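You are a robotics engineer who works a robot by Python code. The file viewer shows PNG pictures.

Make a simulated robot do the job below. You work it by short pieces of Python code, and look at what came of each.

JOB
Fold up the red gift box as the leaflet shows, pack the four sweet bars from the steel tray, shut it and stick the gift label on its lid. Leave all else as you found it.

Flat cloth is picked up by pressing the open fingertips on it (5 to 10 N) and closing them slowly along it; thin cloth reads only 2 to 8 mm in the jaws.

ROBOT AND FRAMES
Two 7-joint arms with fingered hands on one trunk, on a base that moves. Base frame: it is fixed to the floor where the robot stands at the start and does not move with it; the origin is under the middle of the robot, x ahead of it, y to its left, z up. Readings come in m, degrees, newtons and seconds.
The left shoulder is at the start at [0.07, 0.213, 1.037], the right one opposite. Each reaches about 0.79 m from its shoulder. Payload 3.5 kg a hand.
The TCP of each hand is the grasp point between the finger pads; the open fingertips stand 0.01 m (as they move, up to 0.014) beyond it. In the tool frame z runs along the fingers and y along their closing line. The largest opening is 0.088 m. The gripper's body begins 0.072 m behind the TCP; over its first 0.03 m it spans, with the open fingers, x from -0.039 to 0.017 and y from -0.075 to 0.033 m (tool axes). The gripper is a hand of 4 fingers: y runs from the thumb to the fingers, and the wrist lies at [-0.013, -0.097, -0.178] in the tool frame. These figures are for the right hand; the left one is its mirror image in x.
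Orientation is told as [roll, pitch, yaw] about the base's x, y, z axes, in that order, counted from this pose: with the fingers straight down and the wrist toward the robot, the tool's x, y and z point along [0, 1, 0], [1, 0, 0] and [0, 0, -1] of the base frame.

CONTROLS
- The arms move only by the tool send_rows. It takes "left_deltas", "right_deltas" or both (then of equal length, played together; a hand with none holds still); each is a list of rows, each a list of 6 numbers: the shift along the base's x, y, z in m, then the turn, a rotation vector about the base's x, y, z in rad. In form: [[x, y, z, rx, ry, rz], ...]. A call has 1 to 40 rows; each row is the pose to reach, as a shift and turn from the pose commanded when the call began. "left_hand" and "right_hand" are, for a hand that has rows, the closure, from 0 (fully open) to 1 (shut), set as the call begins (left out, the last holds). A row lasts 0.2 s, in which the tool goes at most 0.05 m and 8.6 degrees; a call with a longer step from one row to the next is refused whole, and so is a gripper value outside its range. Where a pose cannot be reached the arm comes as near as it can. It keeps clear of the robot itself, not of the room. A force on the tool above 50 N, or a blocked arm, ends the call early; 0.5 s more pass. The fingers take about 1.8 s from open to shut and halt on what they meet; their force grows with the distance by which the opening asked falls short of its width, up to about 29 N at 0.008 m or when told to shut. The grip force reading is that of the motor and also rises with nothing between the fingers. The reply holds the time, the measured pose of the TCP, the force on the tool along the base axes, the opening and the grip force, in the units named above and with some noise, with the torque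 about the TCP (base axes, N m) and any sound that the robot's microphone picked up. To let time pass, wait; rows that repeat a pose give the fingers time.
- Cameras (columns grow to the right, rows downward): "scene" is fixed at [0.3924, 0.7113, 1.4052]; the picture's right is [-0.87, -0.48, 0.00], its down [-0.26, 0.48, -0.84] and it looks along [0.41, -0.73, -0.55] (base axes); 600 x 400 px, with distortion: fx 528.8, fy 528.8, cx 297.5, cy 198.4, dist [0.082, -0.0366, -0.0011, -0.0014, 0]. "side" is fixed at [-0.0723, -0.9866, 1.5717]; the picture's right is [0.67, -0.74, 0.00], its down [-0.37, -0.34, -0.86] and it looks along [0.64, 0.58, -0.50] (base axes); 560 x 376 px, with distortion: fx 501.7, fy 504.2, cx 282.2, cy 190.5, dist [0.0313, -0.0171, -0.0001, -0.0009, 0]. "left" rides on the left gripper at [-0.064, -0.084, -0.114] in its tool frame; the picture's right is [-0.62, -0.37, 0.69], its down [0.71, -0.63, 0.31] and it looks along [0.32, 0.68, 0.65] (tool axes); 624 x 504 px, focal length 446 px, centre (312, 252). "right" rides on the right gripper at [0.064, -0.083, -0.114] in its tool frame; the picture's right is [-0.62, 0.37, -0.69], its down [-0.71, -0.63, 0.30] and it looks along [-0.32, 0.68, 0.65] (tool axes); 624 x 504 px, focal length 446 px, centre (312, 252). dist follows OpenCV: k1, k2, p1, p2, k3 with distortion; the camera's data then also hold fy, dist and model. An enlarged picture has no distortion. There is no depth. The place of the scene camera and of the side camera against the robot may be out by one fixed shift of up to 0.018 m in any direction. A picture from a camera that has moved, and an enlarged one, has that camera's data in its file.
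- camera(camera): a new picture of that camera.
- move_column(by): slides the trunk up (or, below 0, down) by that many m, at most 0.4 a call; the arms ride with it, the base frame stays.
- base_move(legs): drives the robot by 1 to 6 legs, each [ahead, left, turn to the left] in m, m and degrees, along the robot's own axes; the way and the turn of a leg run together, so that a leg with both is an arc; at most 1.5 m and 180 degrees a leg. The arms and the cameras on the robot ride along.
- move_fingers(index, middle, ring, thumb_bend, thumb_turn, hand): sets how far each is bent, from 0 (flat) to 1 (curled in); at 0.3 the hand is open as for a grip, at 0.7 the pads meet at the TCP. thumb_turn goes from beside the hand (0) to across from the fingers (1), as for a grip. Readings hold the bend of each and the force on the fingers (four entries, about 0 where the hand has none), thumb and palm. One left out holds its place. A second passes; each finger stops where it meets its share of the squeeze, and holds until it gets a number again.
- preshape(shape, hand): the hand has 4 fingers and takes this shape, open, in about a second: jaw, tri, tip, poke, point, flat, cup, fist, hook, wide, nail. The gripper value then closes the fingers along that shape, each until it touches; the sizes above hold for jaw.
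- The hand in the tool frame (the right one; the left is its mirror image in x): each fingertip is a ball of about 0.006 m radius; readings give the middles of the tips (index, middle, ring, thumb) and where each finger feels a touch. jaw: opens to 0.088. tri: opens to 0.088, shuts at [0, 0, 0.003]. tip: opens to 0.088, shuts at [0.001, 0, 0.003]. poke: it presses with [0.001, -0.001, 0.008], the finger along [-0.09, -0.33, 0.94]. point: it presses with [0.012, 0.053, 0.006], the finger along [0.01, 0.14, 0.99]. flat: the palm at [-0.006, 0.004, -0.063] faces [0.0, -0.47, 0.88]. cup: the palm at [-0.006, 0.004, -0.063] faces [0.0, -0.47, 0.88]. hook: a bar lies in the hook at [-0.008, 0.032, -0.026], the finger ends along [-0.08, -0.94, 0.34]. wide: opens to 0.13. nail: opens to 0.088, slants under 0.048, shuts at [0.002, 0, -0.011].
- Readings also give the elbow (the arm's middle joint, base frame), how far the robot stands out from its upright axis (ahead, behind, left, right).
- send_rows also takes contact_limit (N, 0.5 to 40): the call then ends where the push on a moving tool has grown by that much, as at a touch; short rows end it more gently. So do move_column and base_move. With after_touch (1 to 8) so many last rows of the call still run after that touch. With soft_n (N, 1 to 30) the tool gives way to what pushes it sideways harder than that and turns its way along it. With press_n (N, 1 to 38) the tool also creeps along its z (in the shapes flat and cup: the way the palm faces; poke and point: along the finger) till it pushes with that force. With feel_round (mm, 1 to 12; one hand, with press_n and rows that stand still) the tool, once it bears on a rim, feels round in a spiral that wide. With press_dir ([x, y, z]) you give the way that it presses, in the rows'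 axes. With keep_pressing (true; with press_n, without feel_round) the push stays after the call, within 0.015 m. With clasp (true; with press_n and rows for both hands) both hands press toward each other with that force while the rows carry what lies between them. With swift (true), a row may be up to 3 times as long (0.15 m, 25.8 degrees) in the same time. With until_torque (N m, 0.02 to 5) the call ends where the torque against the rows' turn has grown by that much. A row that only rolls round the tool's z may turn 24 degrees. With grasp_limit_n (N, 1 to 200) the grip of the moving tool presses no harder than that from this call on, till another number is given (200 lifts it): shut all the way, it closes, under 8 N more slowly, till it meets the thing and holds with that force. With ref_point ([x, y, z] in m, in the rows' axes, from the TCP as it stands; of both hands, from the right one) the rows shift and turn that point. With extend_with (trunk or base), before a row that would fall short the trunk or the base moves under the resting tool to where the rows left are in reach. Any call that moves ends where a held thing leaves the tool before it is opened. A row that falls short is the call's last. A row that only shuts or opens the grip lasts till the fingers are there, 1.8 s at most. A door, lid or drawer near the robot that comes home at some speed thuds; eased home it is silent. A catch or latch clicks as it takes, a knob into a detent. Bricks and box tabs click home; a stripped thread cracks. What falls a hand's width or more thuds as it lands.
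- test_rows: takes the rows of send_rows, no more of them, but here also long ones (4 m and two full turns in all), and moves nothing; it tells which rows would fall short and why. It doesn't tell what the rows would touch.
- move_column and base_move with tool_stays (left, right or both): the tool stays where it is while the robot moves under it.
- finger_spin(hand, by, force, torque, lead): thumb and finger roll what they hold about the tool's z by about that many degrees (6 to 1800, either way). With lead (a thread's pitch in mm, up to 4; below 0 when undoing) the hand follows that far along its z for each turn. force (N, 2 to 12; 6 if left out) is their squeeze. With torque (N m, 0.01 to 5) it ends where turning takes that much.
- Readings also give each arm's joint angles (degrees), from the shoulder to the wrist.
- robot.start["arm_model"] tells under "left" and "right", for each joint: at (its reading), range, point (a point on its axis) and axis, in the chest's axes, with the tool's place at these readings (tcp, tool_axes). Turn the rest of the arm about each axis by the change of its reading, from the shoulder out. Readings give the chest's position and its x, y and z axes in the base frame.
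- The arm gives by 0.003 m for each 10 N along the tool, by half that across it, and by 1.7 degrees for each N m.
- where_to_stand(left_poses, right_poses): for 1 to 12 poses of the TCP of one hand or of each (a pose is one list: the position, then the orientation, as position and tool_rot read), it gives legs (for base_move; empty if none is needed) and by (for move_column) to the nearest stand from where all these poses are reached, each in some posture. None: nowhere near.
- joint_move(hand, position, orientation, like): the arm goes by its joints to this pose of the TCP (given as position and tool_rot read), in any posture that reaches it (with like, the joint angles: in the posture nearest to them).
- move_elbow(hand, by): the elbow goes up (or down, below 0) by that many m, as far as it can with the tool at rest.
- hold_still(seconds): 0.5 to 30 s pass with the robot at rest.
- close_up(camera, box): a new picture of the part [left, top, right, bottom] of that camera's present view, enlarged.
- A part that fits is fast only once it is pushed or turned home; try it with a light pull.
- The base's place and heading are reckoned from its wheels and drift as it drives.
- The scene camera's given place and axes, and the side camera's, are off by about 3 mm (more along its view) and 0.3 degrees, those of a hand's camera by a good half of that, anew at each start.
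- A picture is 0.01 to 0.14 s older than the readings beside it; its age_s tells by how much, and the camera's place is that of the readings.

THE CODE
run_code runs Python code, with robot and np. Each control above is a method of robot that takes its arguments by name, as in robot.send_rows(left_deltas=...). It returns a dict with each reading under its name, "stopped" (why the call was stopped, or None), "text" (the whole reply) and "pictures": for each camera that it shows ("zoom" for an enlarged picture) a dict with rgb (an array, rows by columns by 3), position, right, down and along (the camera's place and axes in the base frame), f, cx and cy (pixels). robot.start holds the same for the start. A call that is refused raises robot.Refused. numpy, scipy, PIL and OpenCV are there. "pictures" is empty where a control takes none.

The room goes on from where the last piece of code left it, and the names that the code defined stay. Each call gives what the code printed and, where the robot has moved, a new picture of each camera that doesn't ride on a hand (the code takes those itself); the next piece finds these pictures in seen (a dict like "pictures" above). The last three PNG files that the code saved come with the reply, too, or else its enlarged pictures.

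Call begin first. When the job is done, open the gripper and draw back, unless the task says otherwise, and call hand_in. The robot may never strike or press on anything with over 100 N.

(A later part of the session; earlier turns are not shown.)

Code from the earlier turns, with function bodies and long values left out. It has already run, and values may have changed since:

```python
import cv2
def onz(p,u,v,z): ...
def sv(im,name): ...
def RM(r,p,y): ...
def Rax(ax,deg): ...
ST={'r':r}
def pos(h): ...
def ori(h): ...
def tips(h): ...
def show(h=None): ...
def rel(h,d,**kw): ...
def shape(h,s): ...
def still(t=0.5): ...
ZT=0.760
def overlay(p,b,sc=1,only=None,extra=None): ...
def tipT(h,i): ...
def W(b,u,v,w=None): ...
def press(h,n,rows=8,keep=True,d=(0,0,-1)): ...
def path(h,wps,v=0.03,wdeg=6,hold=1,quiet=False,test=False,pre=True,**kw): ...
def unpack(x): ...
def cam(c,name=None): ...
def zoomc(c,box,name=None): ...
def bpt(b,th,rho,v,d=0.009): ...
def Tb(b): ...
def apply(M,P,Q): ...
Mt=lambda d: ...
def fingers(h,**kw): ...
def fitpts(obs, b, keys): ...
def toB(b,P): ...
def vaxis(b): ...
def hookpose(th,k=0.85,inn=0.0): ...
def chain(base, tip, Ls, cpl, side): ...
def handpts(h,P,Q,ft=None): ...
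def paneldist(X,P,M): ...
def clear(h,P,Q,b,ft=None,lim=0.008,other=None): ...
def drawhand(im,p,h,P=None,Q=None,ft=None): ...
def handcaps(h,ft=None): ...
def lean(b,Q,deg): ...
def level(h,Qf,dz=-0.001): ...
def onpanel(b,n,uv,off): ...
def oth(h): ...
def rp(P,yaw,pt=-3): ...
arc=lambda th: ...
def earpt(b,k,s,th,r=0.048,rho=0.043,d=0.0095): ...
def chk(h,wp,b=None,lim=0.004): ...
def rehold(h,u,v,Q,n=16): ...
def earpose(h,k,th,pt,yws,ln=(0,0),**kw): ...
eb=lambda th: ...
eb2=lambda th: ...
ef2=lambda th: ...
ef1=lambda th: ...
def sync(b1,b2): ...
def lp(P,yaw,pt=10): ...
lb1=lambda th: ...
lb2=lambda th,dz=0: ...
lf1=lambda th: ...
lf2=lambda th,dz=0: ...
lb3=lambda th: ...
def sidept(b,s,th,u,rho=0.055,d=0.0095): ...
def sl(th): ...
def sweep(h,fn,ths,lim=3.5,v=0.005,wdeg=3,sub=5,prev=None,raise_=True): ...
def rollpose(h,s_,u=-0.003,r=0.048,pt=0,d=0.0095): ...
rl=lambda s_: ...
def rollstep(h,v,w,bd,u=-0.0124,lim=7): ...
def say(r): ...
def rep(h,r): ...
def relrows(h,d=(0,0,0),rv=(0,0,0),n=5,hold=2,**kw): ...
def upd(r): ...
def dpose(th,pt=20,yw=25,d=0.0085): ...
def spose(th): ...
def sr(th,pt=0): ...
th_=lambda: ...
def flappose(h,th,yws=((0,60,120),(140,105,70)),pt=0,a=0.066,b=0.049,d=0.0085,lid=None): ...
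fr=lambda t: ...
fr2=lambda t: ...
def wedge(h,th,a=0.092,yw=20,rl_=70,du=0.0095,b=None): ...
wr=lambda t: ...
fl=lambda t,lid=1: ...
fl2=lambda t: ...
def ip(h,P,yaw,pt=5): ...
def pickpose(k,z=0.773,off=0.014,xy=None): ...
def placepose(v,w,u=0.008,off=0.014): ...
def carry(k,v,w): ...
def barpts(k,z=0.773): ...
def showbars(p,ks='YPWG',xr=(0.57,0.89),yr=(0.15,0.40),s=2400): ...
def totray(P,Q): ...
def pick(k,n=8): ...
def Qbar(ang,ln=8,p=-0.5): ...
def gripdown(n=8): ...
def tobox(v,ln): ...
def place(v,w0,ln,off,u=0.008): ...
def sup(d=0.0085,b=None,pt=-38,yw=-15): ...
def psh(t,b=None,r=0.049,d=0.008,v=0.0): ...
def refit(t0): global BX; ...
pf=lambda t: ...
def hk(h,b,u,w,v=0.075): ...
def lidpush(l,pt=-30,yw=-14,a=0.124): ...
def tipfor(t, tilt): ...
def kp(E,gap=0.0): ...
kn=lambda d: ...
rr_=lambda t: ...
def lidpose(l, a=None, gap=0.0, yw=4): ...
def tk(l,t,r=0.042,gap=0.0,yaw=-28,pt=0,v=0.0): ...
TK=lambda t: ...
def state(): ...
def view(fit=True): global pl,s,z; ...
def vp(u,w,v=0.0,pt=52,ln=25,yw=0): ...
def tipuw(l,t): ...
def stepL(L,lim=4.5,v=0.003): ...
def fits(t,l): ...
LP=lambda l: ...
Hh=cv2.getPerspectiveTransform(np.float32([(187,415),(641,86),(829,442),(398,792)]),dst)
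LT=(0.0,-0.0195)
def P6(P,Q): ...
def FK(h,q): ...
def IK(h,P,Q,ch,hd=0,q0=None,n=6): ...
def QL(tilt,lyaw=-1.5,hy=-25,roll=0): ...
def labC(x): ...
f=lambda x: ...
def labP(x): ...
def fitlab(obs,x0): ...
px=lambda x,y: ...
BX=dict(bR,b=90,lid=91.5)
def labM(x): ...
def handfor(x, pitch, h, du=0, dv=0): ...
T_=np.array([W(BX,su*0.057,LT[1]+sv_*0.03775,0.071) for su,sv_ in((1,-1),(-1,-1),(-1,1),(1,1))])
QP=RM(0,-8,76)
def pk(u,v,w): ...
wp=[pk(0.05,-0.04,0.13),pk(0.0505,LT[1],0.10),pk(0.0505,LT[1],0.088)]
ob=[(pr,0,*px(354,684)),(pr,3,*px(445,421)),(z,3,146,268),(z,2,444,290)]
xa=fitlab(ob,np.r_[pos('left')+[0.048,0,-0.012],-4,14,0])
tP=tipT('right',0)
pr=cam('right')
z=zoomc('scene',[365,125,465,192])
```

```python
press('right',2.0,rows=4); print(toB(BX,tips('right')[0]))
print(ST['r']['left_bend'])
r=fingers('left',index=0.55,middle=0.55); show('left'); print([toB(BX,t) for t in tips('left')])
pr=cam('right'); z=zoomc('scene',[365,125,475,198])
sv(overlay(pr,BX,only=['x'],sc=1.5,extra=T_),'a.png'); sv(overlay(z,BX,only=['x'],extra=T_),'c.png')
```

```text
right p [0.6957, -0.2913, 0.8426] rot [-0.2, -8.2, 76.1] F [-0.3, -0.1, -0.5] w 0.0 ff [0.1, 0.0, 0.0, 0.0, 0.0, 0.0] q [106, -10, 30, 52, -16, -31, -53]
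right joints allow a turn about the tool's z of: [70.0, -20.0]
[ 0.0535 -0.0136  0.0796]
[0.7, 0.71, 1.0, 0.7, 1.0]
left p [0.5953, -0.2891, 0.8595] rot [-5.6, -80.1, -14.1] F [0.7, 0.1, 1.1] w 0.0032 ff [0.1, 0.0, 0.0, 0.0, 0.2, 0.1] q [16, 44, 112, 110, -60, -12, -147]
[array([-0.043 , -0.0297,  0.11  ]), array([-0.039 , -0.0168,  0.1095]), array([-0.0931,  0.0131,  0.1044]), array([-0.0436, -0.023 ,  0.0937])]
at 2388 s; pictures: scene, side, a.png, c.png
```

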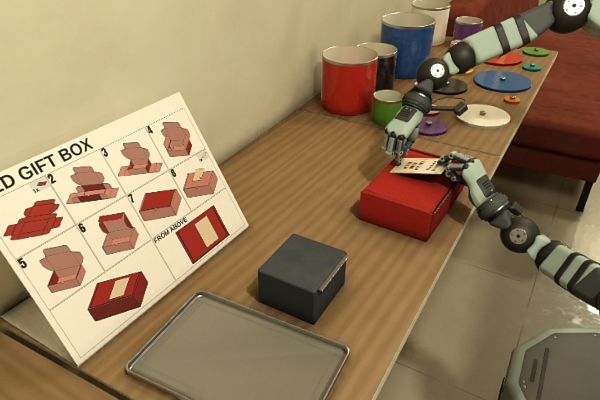

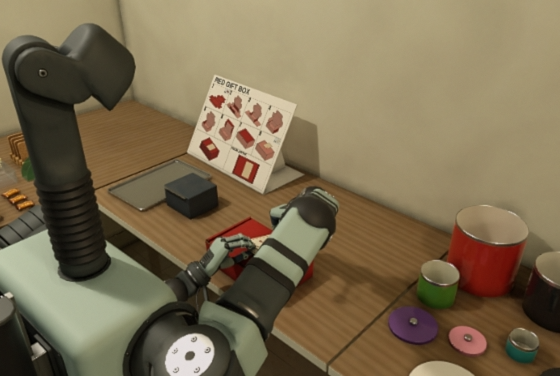

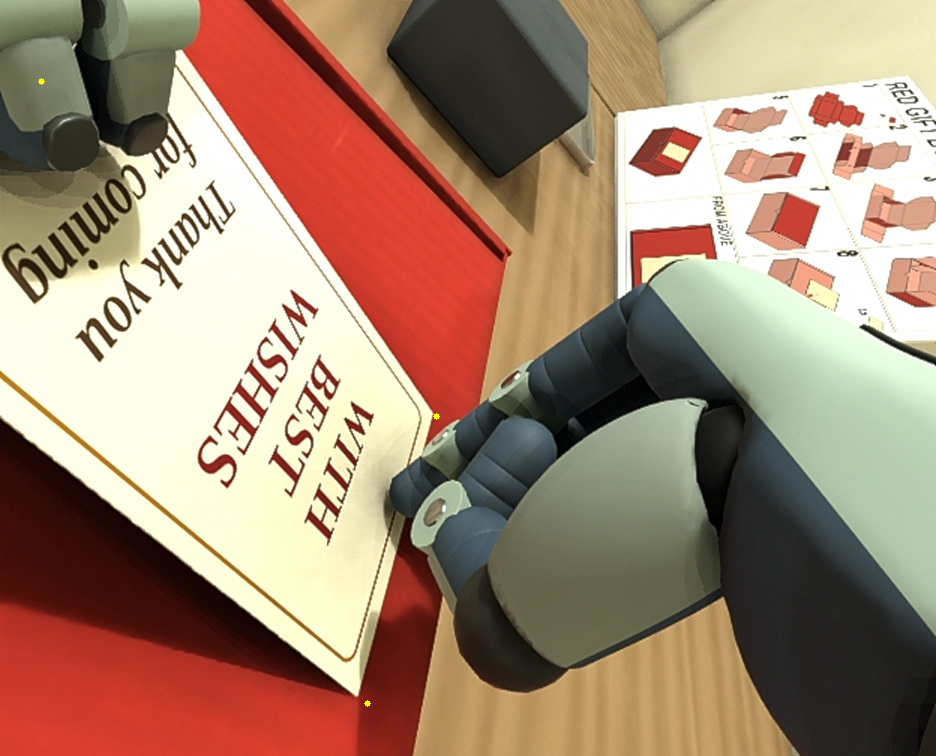

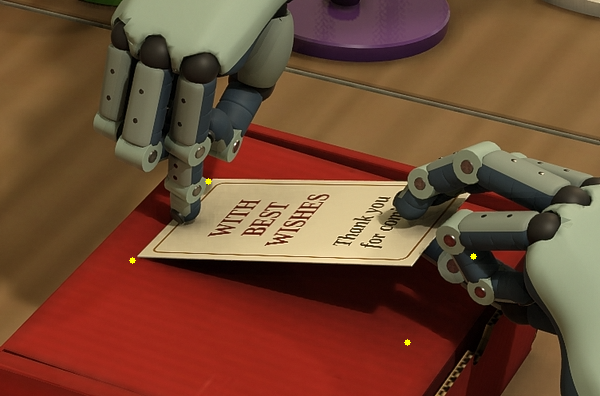

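```python
r=fingers('left',index=0.42,middle=0.42); print(r['right_finger forces'],toB(BX,tips('right')[0]),r['left_finger forces'])
U=(W(BX,1,0,0)-W(BX,0,0,0))
for d,dz in [(0.004,-0.003),(0.004,-0.002),(0.004,-0.001),(0.004,0),(0.005,0),(0.008,0.0)]:
    r=rel('left',-U*d+[0,0,dz],v=0.002,quiet=True,pre=False,hold=1); print(toB(BX,tips('left')[3]),r['left_finger forces'][4],r['right_finger forces'][0],toB(BX,tips('right')[0]))
pr=cam('right'); z=zoomc('scene',[365,125,475,198])
sv(overlay(pr,BX,only=['x'],sc=1.5,extra=T_),'a.png'); sv(overlay(z,BX,only=['x'],extra=T_),'c.png')
```

```text
[2.2, 0.0, 0.1, 0.1, 0.1, 0.0] [ 0.0531 -0.0133  0.0801] [0.0, 0.1, 0.0, 0.0, 0.1, 0.0]
[-0.0457 -0.0218  0.0911] 0.0 0.7 [ 0.0536 -0.0163  0.0804]
[-0.0498 -0.022   0.0883] 0.2 1.4 [ 0.053  -0.0163  0.0786]
[-0.0562 -0.0223  0.0864] 0.0 2.1 [ 0.053  -0.015   0.0772]
[-0.059  -0.0224  0.0874] 0.1 2.0 [ 0.0529 -0.0149  0.0772]
[-0.0651 -0.0225  0.0876] 0.1 1.2 [ 0.0528 -0.0142  0.0769]
[-0.0717 -0.0232  0.0877] 0.0 1.9 [ 0.0534 -0.0137  0.0779]
at 2396 s; pictures: scene, side, a.png, c.png
```

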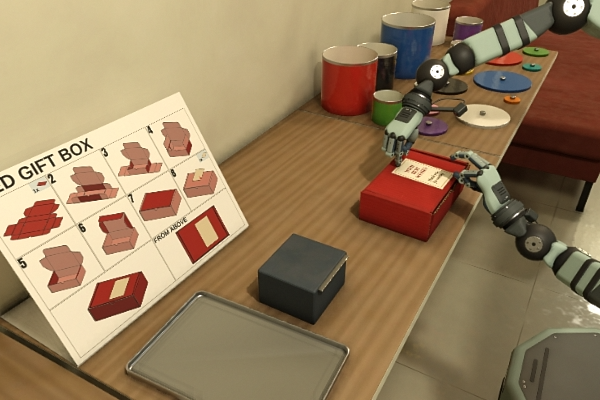

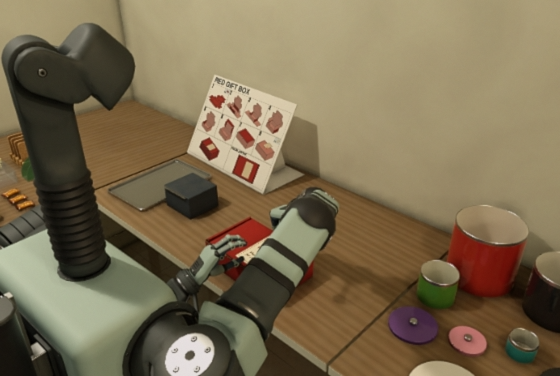

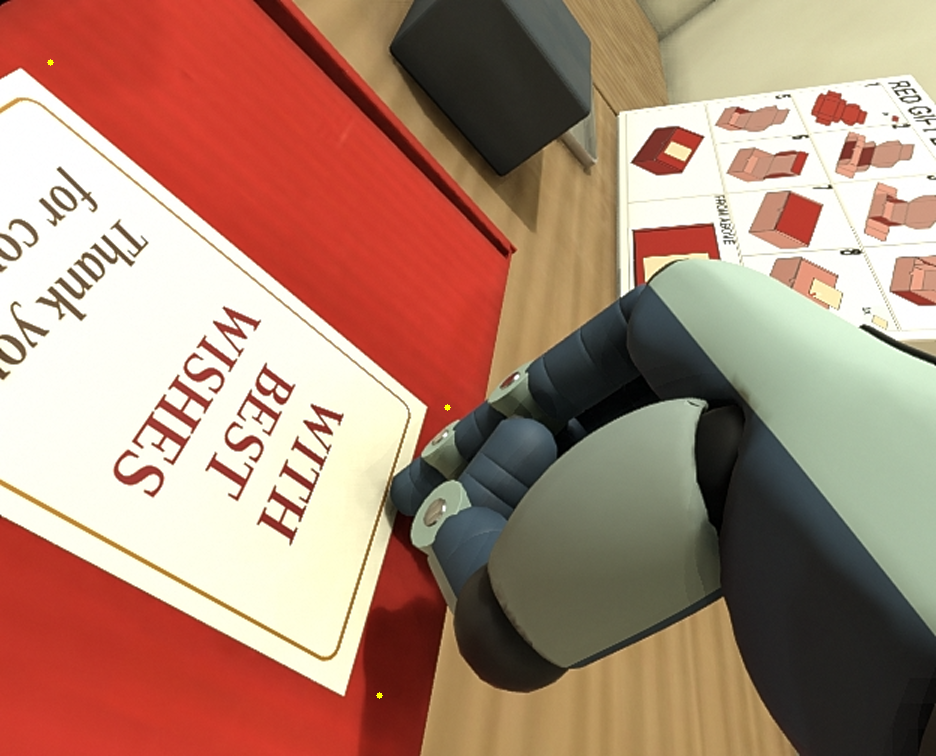

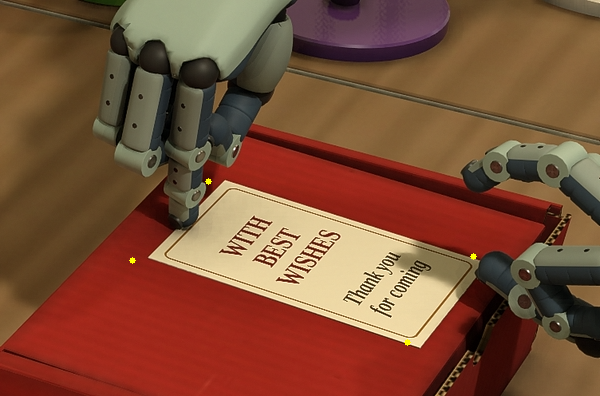

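```python
rel('left',-U*0.03+[0,0,0.005],v=0.008,quiet=True,contact_limit=3)
rel('right',[0,0,0.008],v=0.003,quiet=True,pre=False)
path('right',[(pos('right')+[0,-0.005,0.02],None),(W(BX,0.0,-0.14,0.17),RM(0,6,80))],v=0.015,contact_limit=4,quiet=True,hold=3)
pr=cam('right'); z=zoomc('scene',[355,140,475,220])
sv(overlay(pr,BX,only=['sL','sR'],sc=1.8,extra=T_),'a.png'); sv(overlay(z,BX,only=['sL','sR'],sc=1.8,extra=T_),'c.png')
```

```text
at 2406 s; pictures: scene, side, a.png, c.png
```

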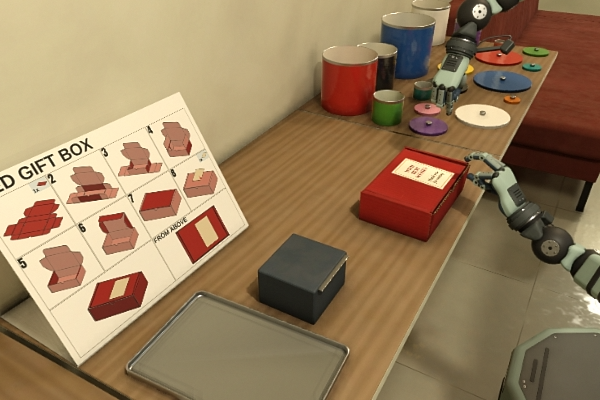

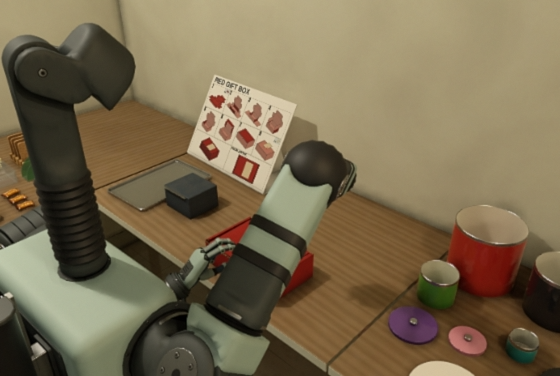

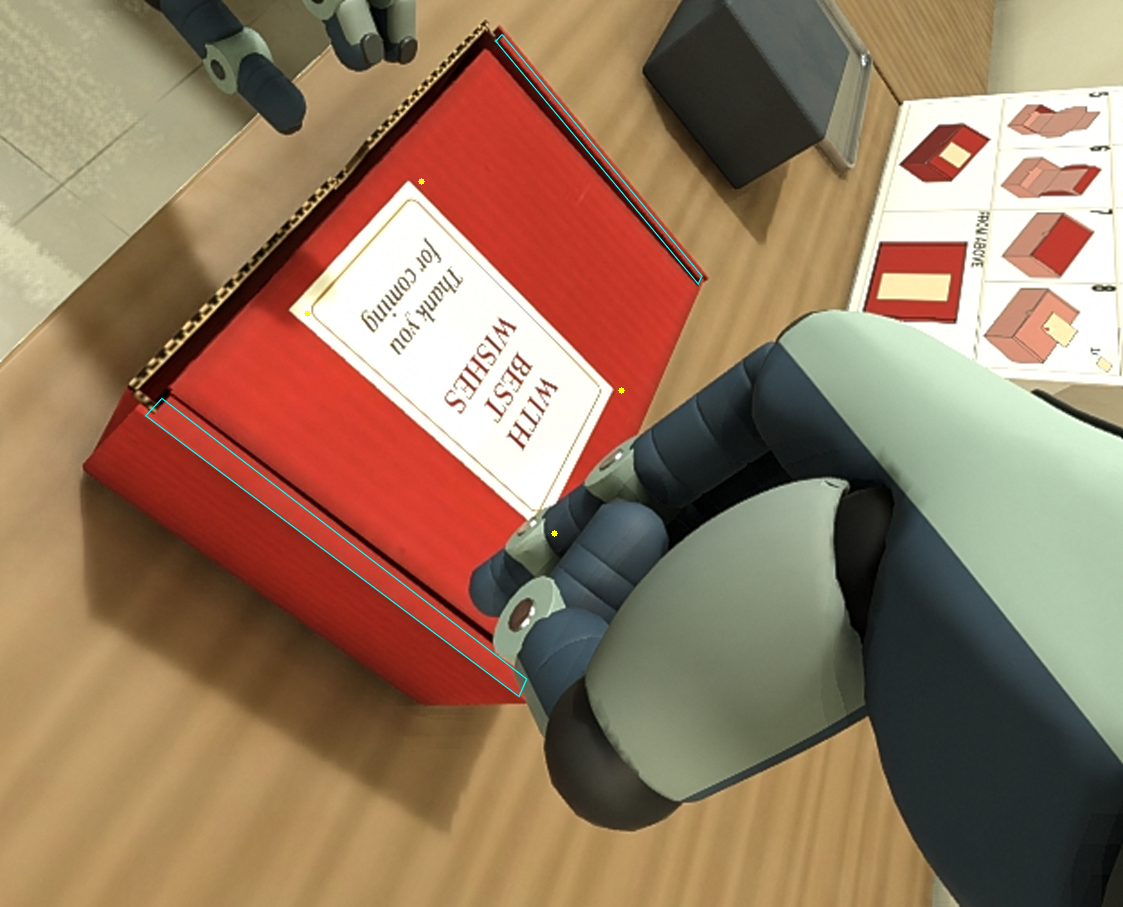

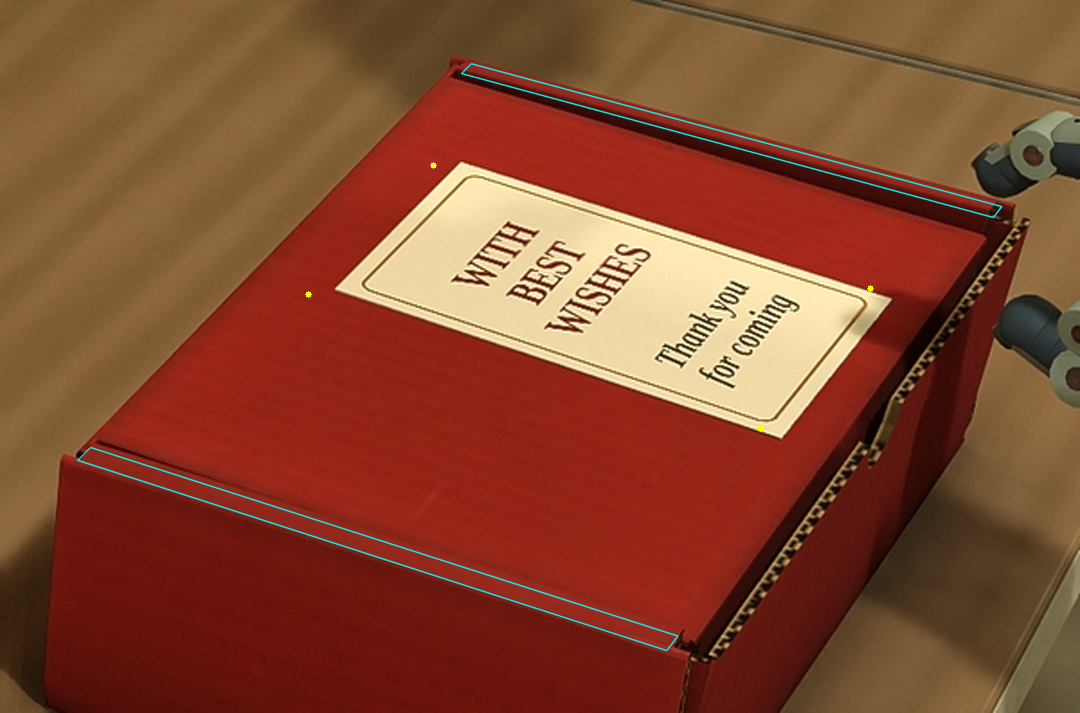

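```python
k=1.8
def onlid(p,q):
    X=onz(p,*q,ZT+0.071)
    for _ in range(3): X=onz(p,*q,ZT+0.0702+toB(BX,X)[0]*0.028)
    return np.round(toB(BX,X)[:2],4).tolist()
print('S label',[onlid(z,px(*q)) for q in [(461,162),(891,298),(781,438),(335,290)]])
print('S lid  ',[onlid(z,px(*q)) for q in [(452,77),(987,237),(700,612),(98,441)]])
print('R label',[onlid(pr,px(*q)) for q in [(289,310),(409,181),(614,389)]])
print('R lid  ',[onlid(pr,px(*q)) for q in [(170,388),(486,48),(699,284),(643,418)]])
print('leaflet lid front edge',cv2.perspectiveTransform(np.float32([[(560,649),(700,537),(420,250)]]),Hh)[0])
```

```text
S label [[0.0515, -0.0617], [-0.0616, -0.0599], [-0.0612, 0.0155], [0.0521, 0.014]]
S lid   [[0.0712, -0.102], [-0.0718, -0.1019], [-0.0708, 0.0931], [0.0697, 0.1068]]
R label [[-0.0615, -0.0591], [-0.06, 0.0165], [0.0531, 0.0152]]
R lid   [[-0.0711, -0.1031], [-0.0717, 0.1033], [0.0707, 0.1064], [0.0717, 0.0152]]
leaflet lid front edge [[-0.0722  0.0305]
 [-0.0726 -0.045 ]
 [ 0.0744  0.0021]]
at 2406 s; pictures: none, as the robot has not moved
```

```python
tP=tipT('right',0)
path('right',[pk(-0.004,-0.035,0.12),pk(-0.005,-0.0235,0.09),pk(-0.005,-0.0235,0.082)],v=0.01,wdeg=3,contact_limit=3,hold=3,quiet=True); print(toB(BX,tips('right')[0]))
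def downto(fmin,n=12,st=0.0008):
    for i in range(n):
        r=rel('right',[0,0,-st],v=st,quiet=True,pre=False,hold=1); ff=r['right_finger forces'][0]
        if ff>fmin: break
    print('touch',toB(BX,tips('right')[0]),ff)
downto(0.25)
V=(W(BX,0,1,0)-W(BX,0,0,0))
for i in range(3):
    r=rel('right',U*0.0015+V*0.0014,v=0.001,quiet=True,pre=False,hold=1); print(toB(BX,tips('right')[0]),r['right_finger forces'][0])
z=zoomc('scene',[355,140,475,220]); sv(overlay(z,BX,only=['sL','sR'],sc=1.8,extra=T_),'c.png')
```

```text
[-0.0043 -0.0235  0.081 ]
touch [-0.0053 -0.0215  0.0761] 0.5
[-0.0027 -0.0217  0.0764] 0.0
[-0.001  -0.0198  0.076 ] 0.0
[ 0.0021 -0.0178  0.0755] 1.0
at 2420 s; pictures: scene, side, c.png
```

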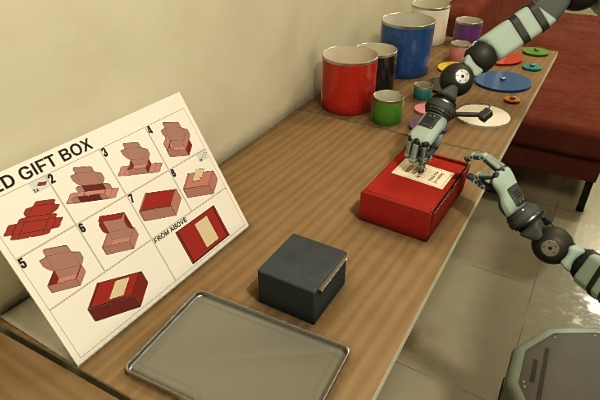

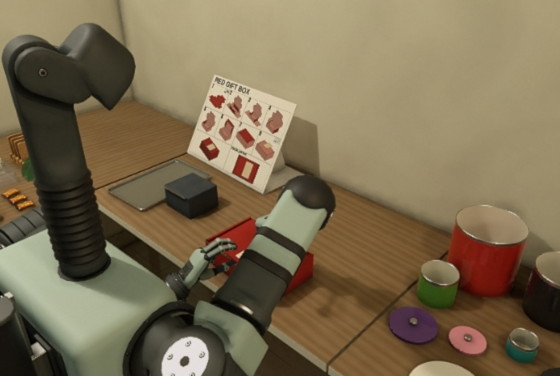

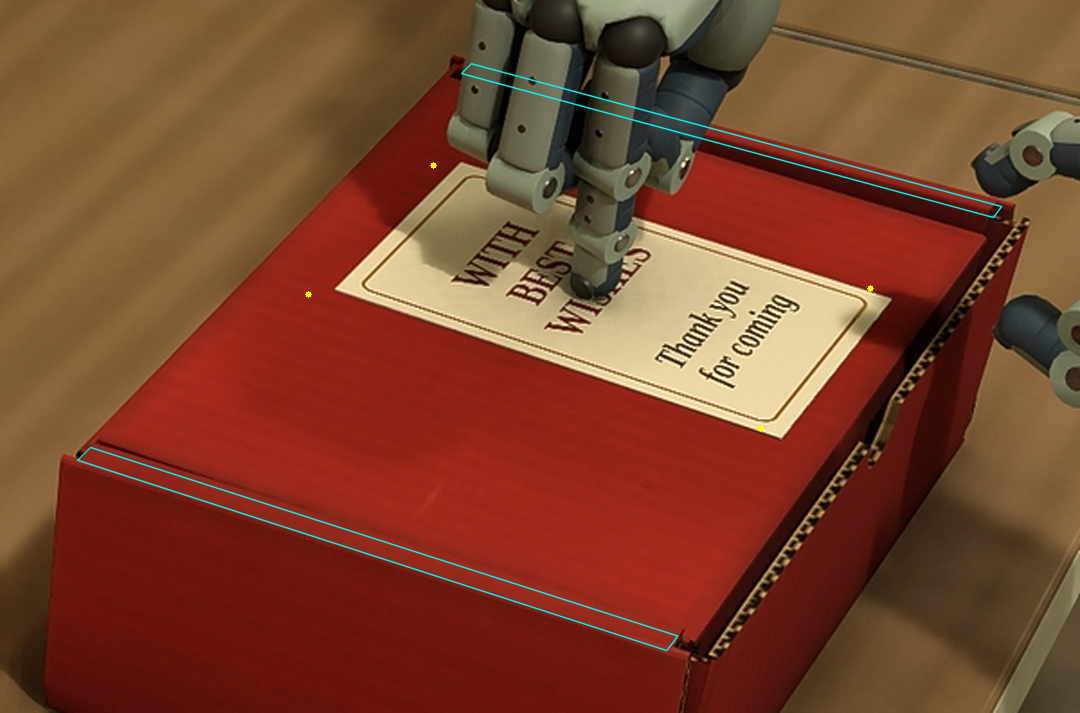

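```python
r=rel('right',[0,0,-0.0008],v=0.001,quiet=True,pre=False,hold=1); print(toB(BX,tips('right')[0]),r['right_finger forces'][0])
for i in range(3):
    r=rel('right',U*0.0015+V*0.0014+[0,0,-0.0002],v=0.001,quiet=True,pre=False,hold=1); print(toB(BX,tips('right')[0]),r['right_finger forces'][0],r['right_ft_force'])
z=zoomc('scene',[355,140,475,220]); sv(overlay(z,BX,only=['sL','sR'],sc=1.8,extra=T_),'c.png')
```

```text
[ 0.0019 -0.0177  0.0755] 1.4
[ 0.0019 -0.0176  0.0765] 2.2 [-0.6, -0.5, 2.7]
[ 0.0031 -0.017   0.0773] 2.8 [0.0, -0.3, 2.7]
[ 0.002  -0.0222  0.0761] 1.0 [0.2, 0.4, 1.2]
at 2424 s; pictures: scene, side, c.png
```

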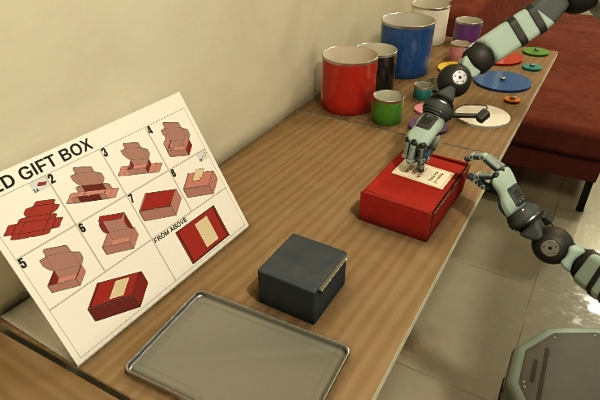

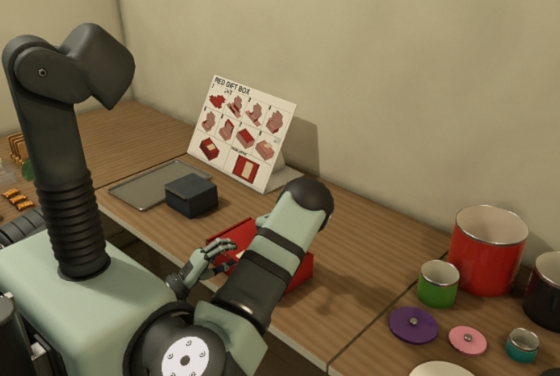

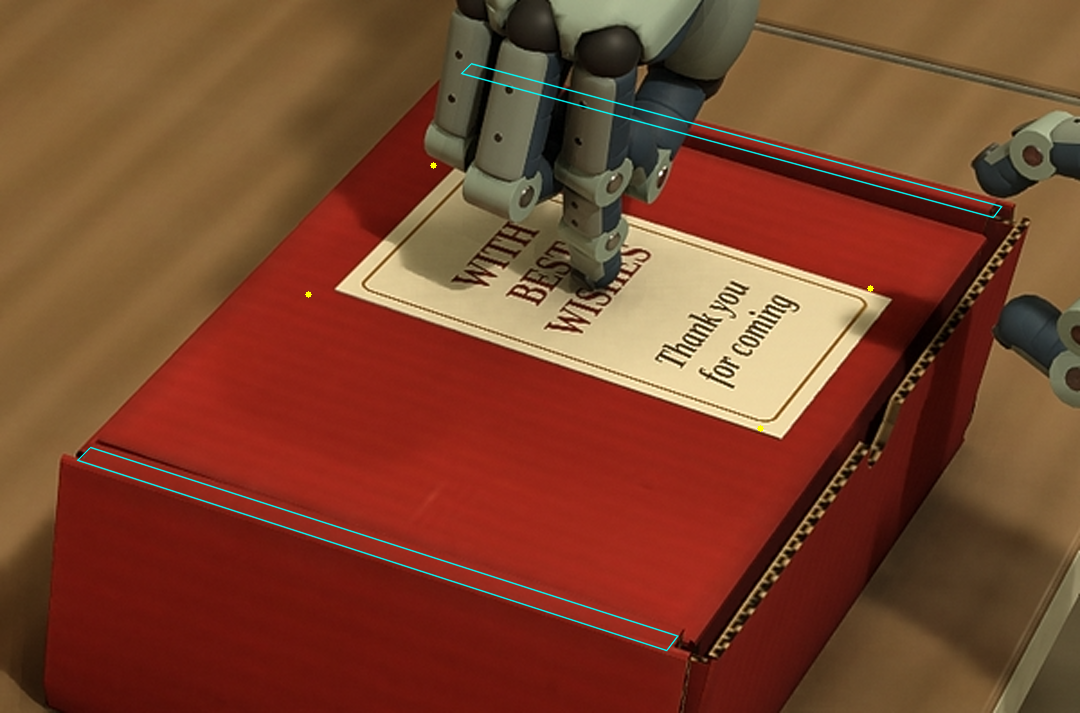

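```python
rel('right',[0,0,0.008],v=0.003,quiet=True,pre=False,hold=2)
def dab(u,v,n=6.0,rows=9):
    global tP
    tP=tipT('right',0)
    path('right',[pk(u,v,0.085),pk(u,v,0.0795+0.028*u)],v=0.008,wdeg=3,contact_limit=4,hold=1,quiet=True,pre=False)
    r=upd(robot.send_rows(right_deltas=[[0]*6]*rows,press_n=n,press_dir=[0,0,-1]))
    print((u,v),toB(BX,tips('right')[0]),r['right_finger forces'],r['right_ft_force'],r['stopped'])
    P=pos('right'); path('right',[(np.array([P[0],P[1],pk(u,v,0.086)[0][2]]),None)],v=0.004,quiet=True,pre=False,hold=1)
dab(-0.004,-0.0225)
dab(0.036,-0.0225); dab(-0.045,-0.0225)
z=zoomc('scene',[355,140,475,220]); sv(overlay(z,BX,only=['sL','sR'],sc=1.8,extra=T_),'c.png')
```

```text
(-0.004, -0.0225) [-0.0032 -0.02    0.0755] [6.2, 0.1, 0.1, 0.0, 0.0, 0.1] [-0.5, -1.6, 5.7] None
(0.036, -0.0225) [ 0.0355 -0.0197  0.0771] [6.7, 0.0, 0.0, 0.0, 0.0, 0.0] [-1.2, 0.2, 6.6] None
(-0.045, -0.0225) [-0.0454 -0.0203  0.0747] [6.4, 0.0, 0.0, 0.1, 0.1, 0.0] [-0.3, 0.4, 6.6] None
at 2443 s; pictures: scene, side, c.png
```

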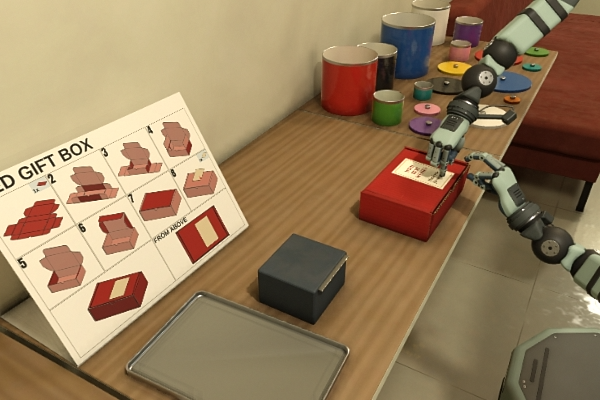

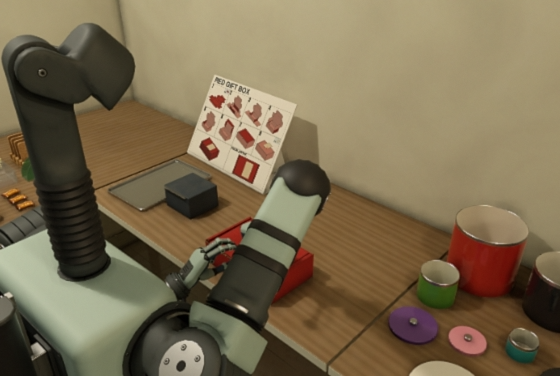

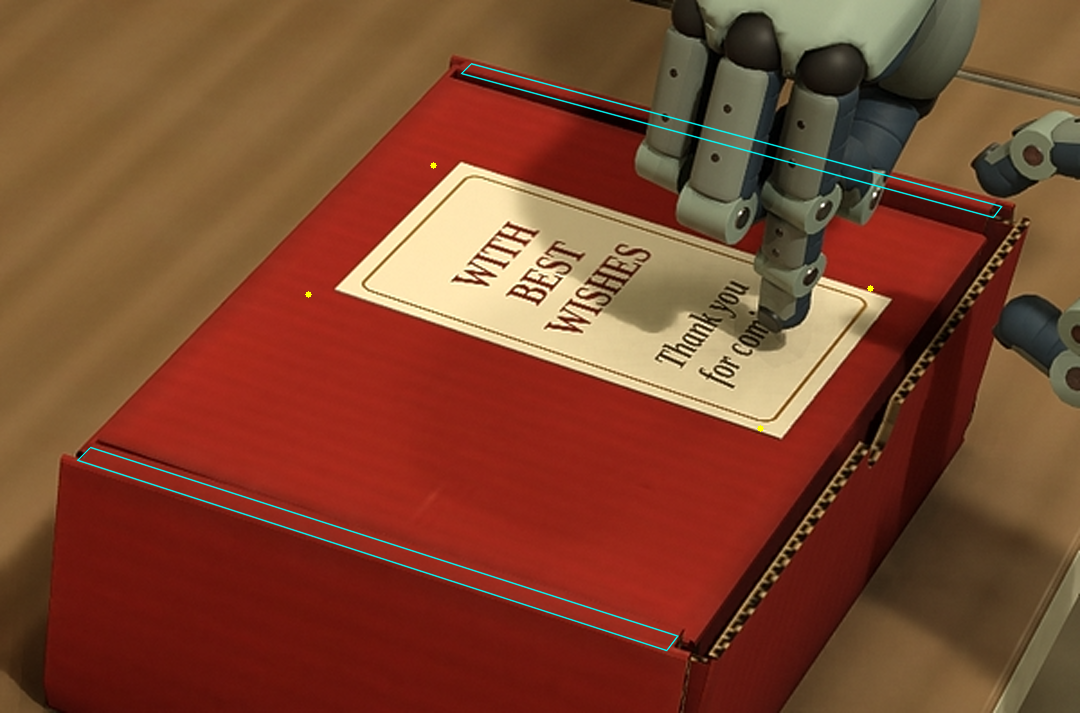

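```python
path('left',[(pos('left')+[-0.025,0.06,0.01],None)],v=0.012,quiet=True,contact_limit=3)
for u,v in [(-0.051,-0.051),(-0.020,-0.051),(0.011,-0.051),(0.042,-0.052),(0.042,0.003),(0.011,0.003),(-0.020,0.004),(-0.051,0.004),(-0.024,-0.024),(0.016,-0.024)]:
    dab(u,v,7.0)
dab(-0.004,-0.024,9.0,rows=14)
z=zoomc('scene',[355,140,475,220]); sv(overlay(z,BX,only=['sL','sR'],sc=1.8,extra=T_),'c.png')
```

```text
(-0.051, -0.051) [-0.0508 -0.0513  0.0753] [8.3, 0.0, 0.1, 0.0, 0.0, 0.1] [-1.2, -0.5, 9.1] None
(-0.02, -0.051) [-0.0207 -0.0513  0.0755] [6.8, 0.0, 0.1, 0.1, 0.0, 0.1] [1.2, 0.7, 6.1] None
(0.011, -0.051) [ 0.0107 -0.0517  0.0752] [7.6, 0.1, 0.1, 0.1, 0.0, 0.0] [-2.3, -2.2, 8.2] None
(0.042, -0.052) [ 0.0419 -0.0517  0.0765] [6.8, 0.0, 0.1, 0.1, 0.0, 0.1] [0.2, -0.7, 6.1] None
(0.042, 0.003) [0.0429 0.002  0.0772] [6.8, 0.0, 0.0, 0.0, 0.0, 0.0] [-2.0, 0.3, 6.7] None
(0.011, 0.003) [0.0117 0.0029 0.0761] [7.4, 0.0, 0.0, 0.1, 0.0, 0.0] [0.1, 0.5, 7.4] None
(-0.02, 0.004) [-0.0184  0.0063  0.0766] [7.8, 0.0, 0.0, 0.1, 0.1, 0.1] [-1.8, -1.7, 6.9] None
(-0.051, 0.004) [-0.0507  0.0033  0.0755] [8.0, 0.0, 0.0, 0.0, 0.0, 0.0] [-0.9, -1.1, 7.7] None
(-0.024, -0.024) [-0.0247 -0.0235  0.0755] [8.0, 0.1, 0.0, 0.1, 0.1, 0.1] [-0.9, 0.2, 9.0] None
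(0.016, -0.024) [ 0.0159 -0.022   0.0767] [6.9, 0.0, 0.0, 0.0, 0.0, 0.0] [-2.0, -0.4, 7.1] None
(-0.004, -0.024) [-0.0058 -0.0264  0.0766] [10.1, 0.0, 0.0, 0.0, 0.1, 0.0] [-0.5, -0.7, 9.8] None
at 2506 s; pictures: scene, side, c.png
```

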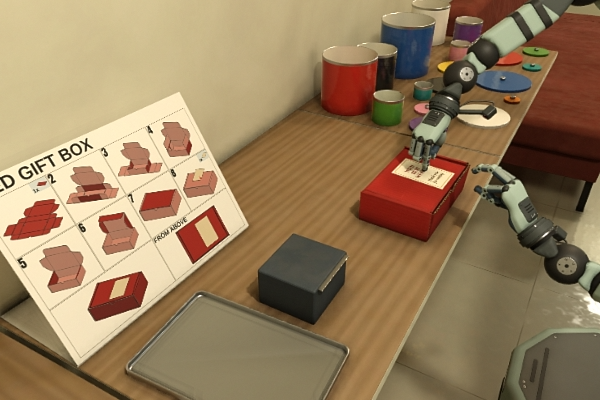

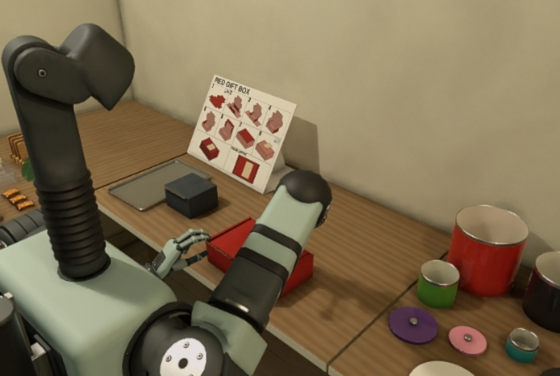

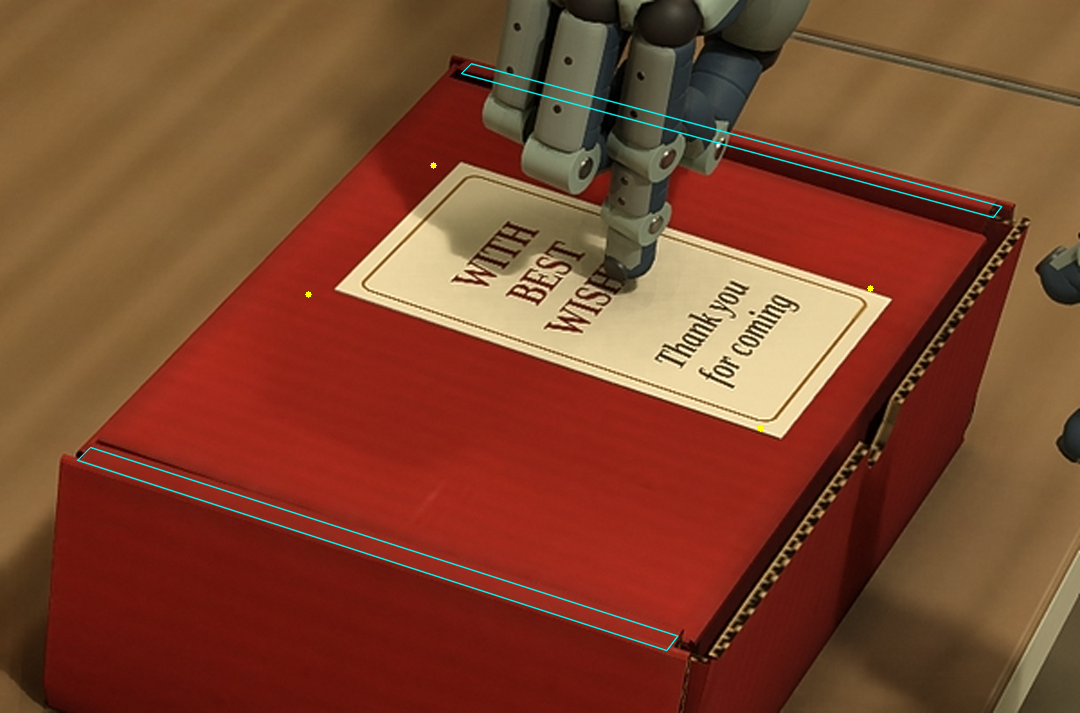

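```python
path('right',[(pos('right')+[0,0,0.04],None),(np.array([0.63,-0.48,0.96]),RM(0,0,55))],v=0.02,contact_limit=4,quiet=True)
r=upd(robot.base_move(legs=[[-0.20,0,0]]))
r=upd(robot.send_rows(left_deltas=[[0]*6],left_hand=0.0,grasp_limit_n=200))
shape('left','jaw'); shape('right','jaw'); show()
z1=zoomc('scene',[350,135,485,245])
still(25)
z2=zoomc('scene',[350,135,485,245]); s2=zoomc('side',[195,205,330,310])
print(np.abs(z1['rgb'].astype(float)-z2['rgb']).mean())
sv(cv2.resize(z2['rgb'],None,fx=1.6,fy=1.6,interpolation=cv2.INTER_CUBIC),'a.png'); sv(cv2.resize(s2['rgb'],None,fx=1.6,fy=1.6,interpolation=cv2.INTER_CUBIC),'b.png')
S0=robot.start['pictures']; n1=robot.camera(camera='scene')['pictures']['scene']['rgb']; n2=robot.camera(camera='side')['pictures']['side']['rgb']
pad=lambda a:cv2.resize(a,(600,400))
sv(np.vstack([np.hstack([S0['scene']['rgb'],n1]),np.hstack([pad(S0['side']['rgb']),pad(n2)])]),'c.png')
```

```text
left p [0.3139, -0.225, 0.8699] rot [-5.6, -80.2, -13.9] F [-0.5, 0.9, 0.2] w 0.0807 ff [0.0, 0.0, 0.1, 0.0, 0.1, 0.0] q [2, 61, 110, 123, -70, -20, -145]
right p [0.432, -0.4799, 0.9602] rot [-0.1, -0.3, 54.8] F [-0.5, -0.2, 0.6] w 0.0822 ff [0.0, 0.0, 0.0, 0.0, 0.1, 0.0] q [147, 7, 14, 101, -15, -21, -40]
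0.8820510662177329
at 2551 s; pictures: scene, side, a.png, b.png, c.png
```

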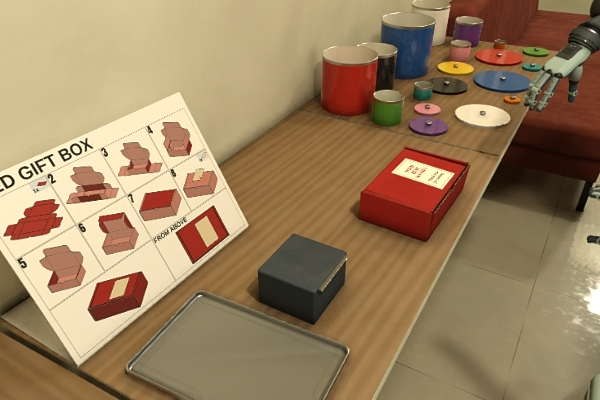

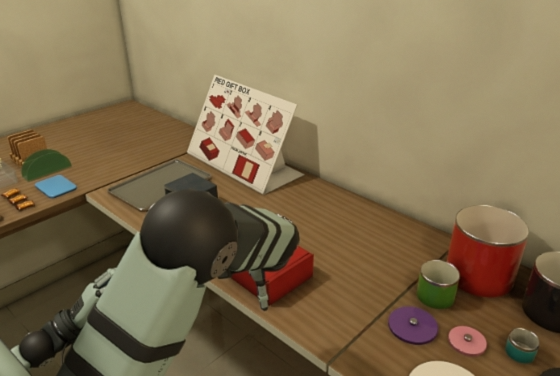

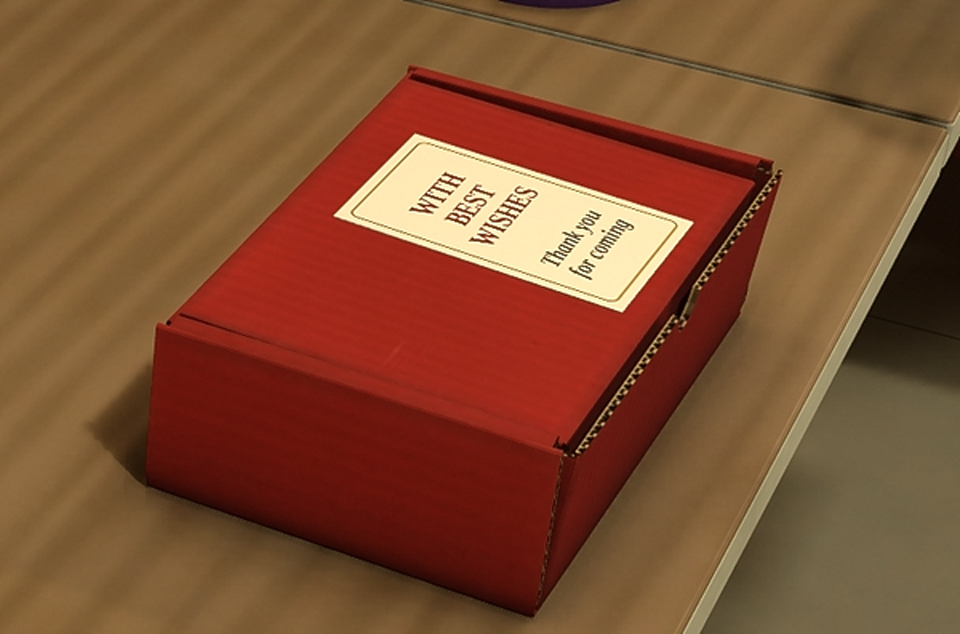

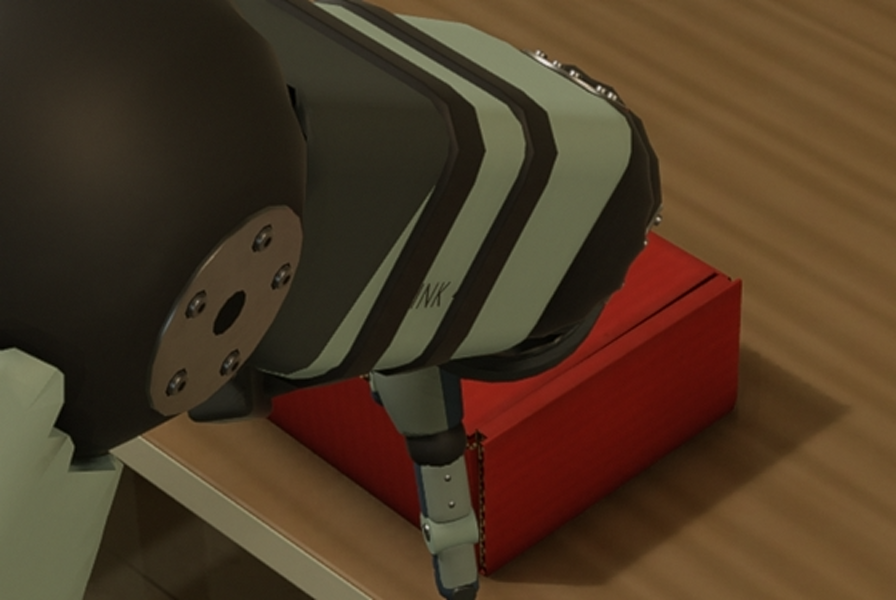

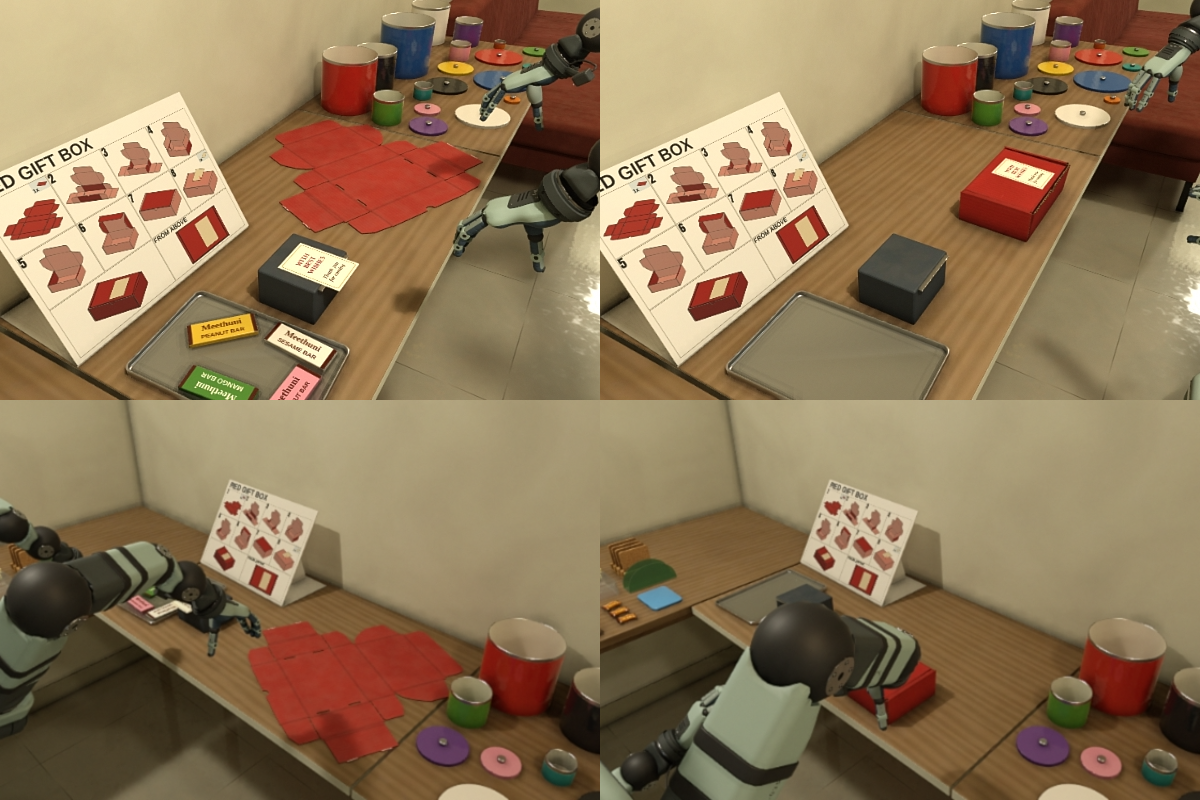

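Request:
hand_in()

```text
Handed in.
```

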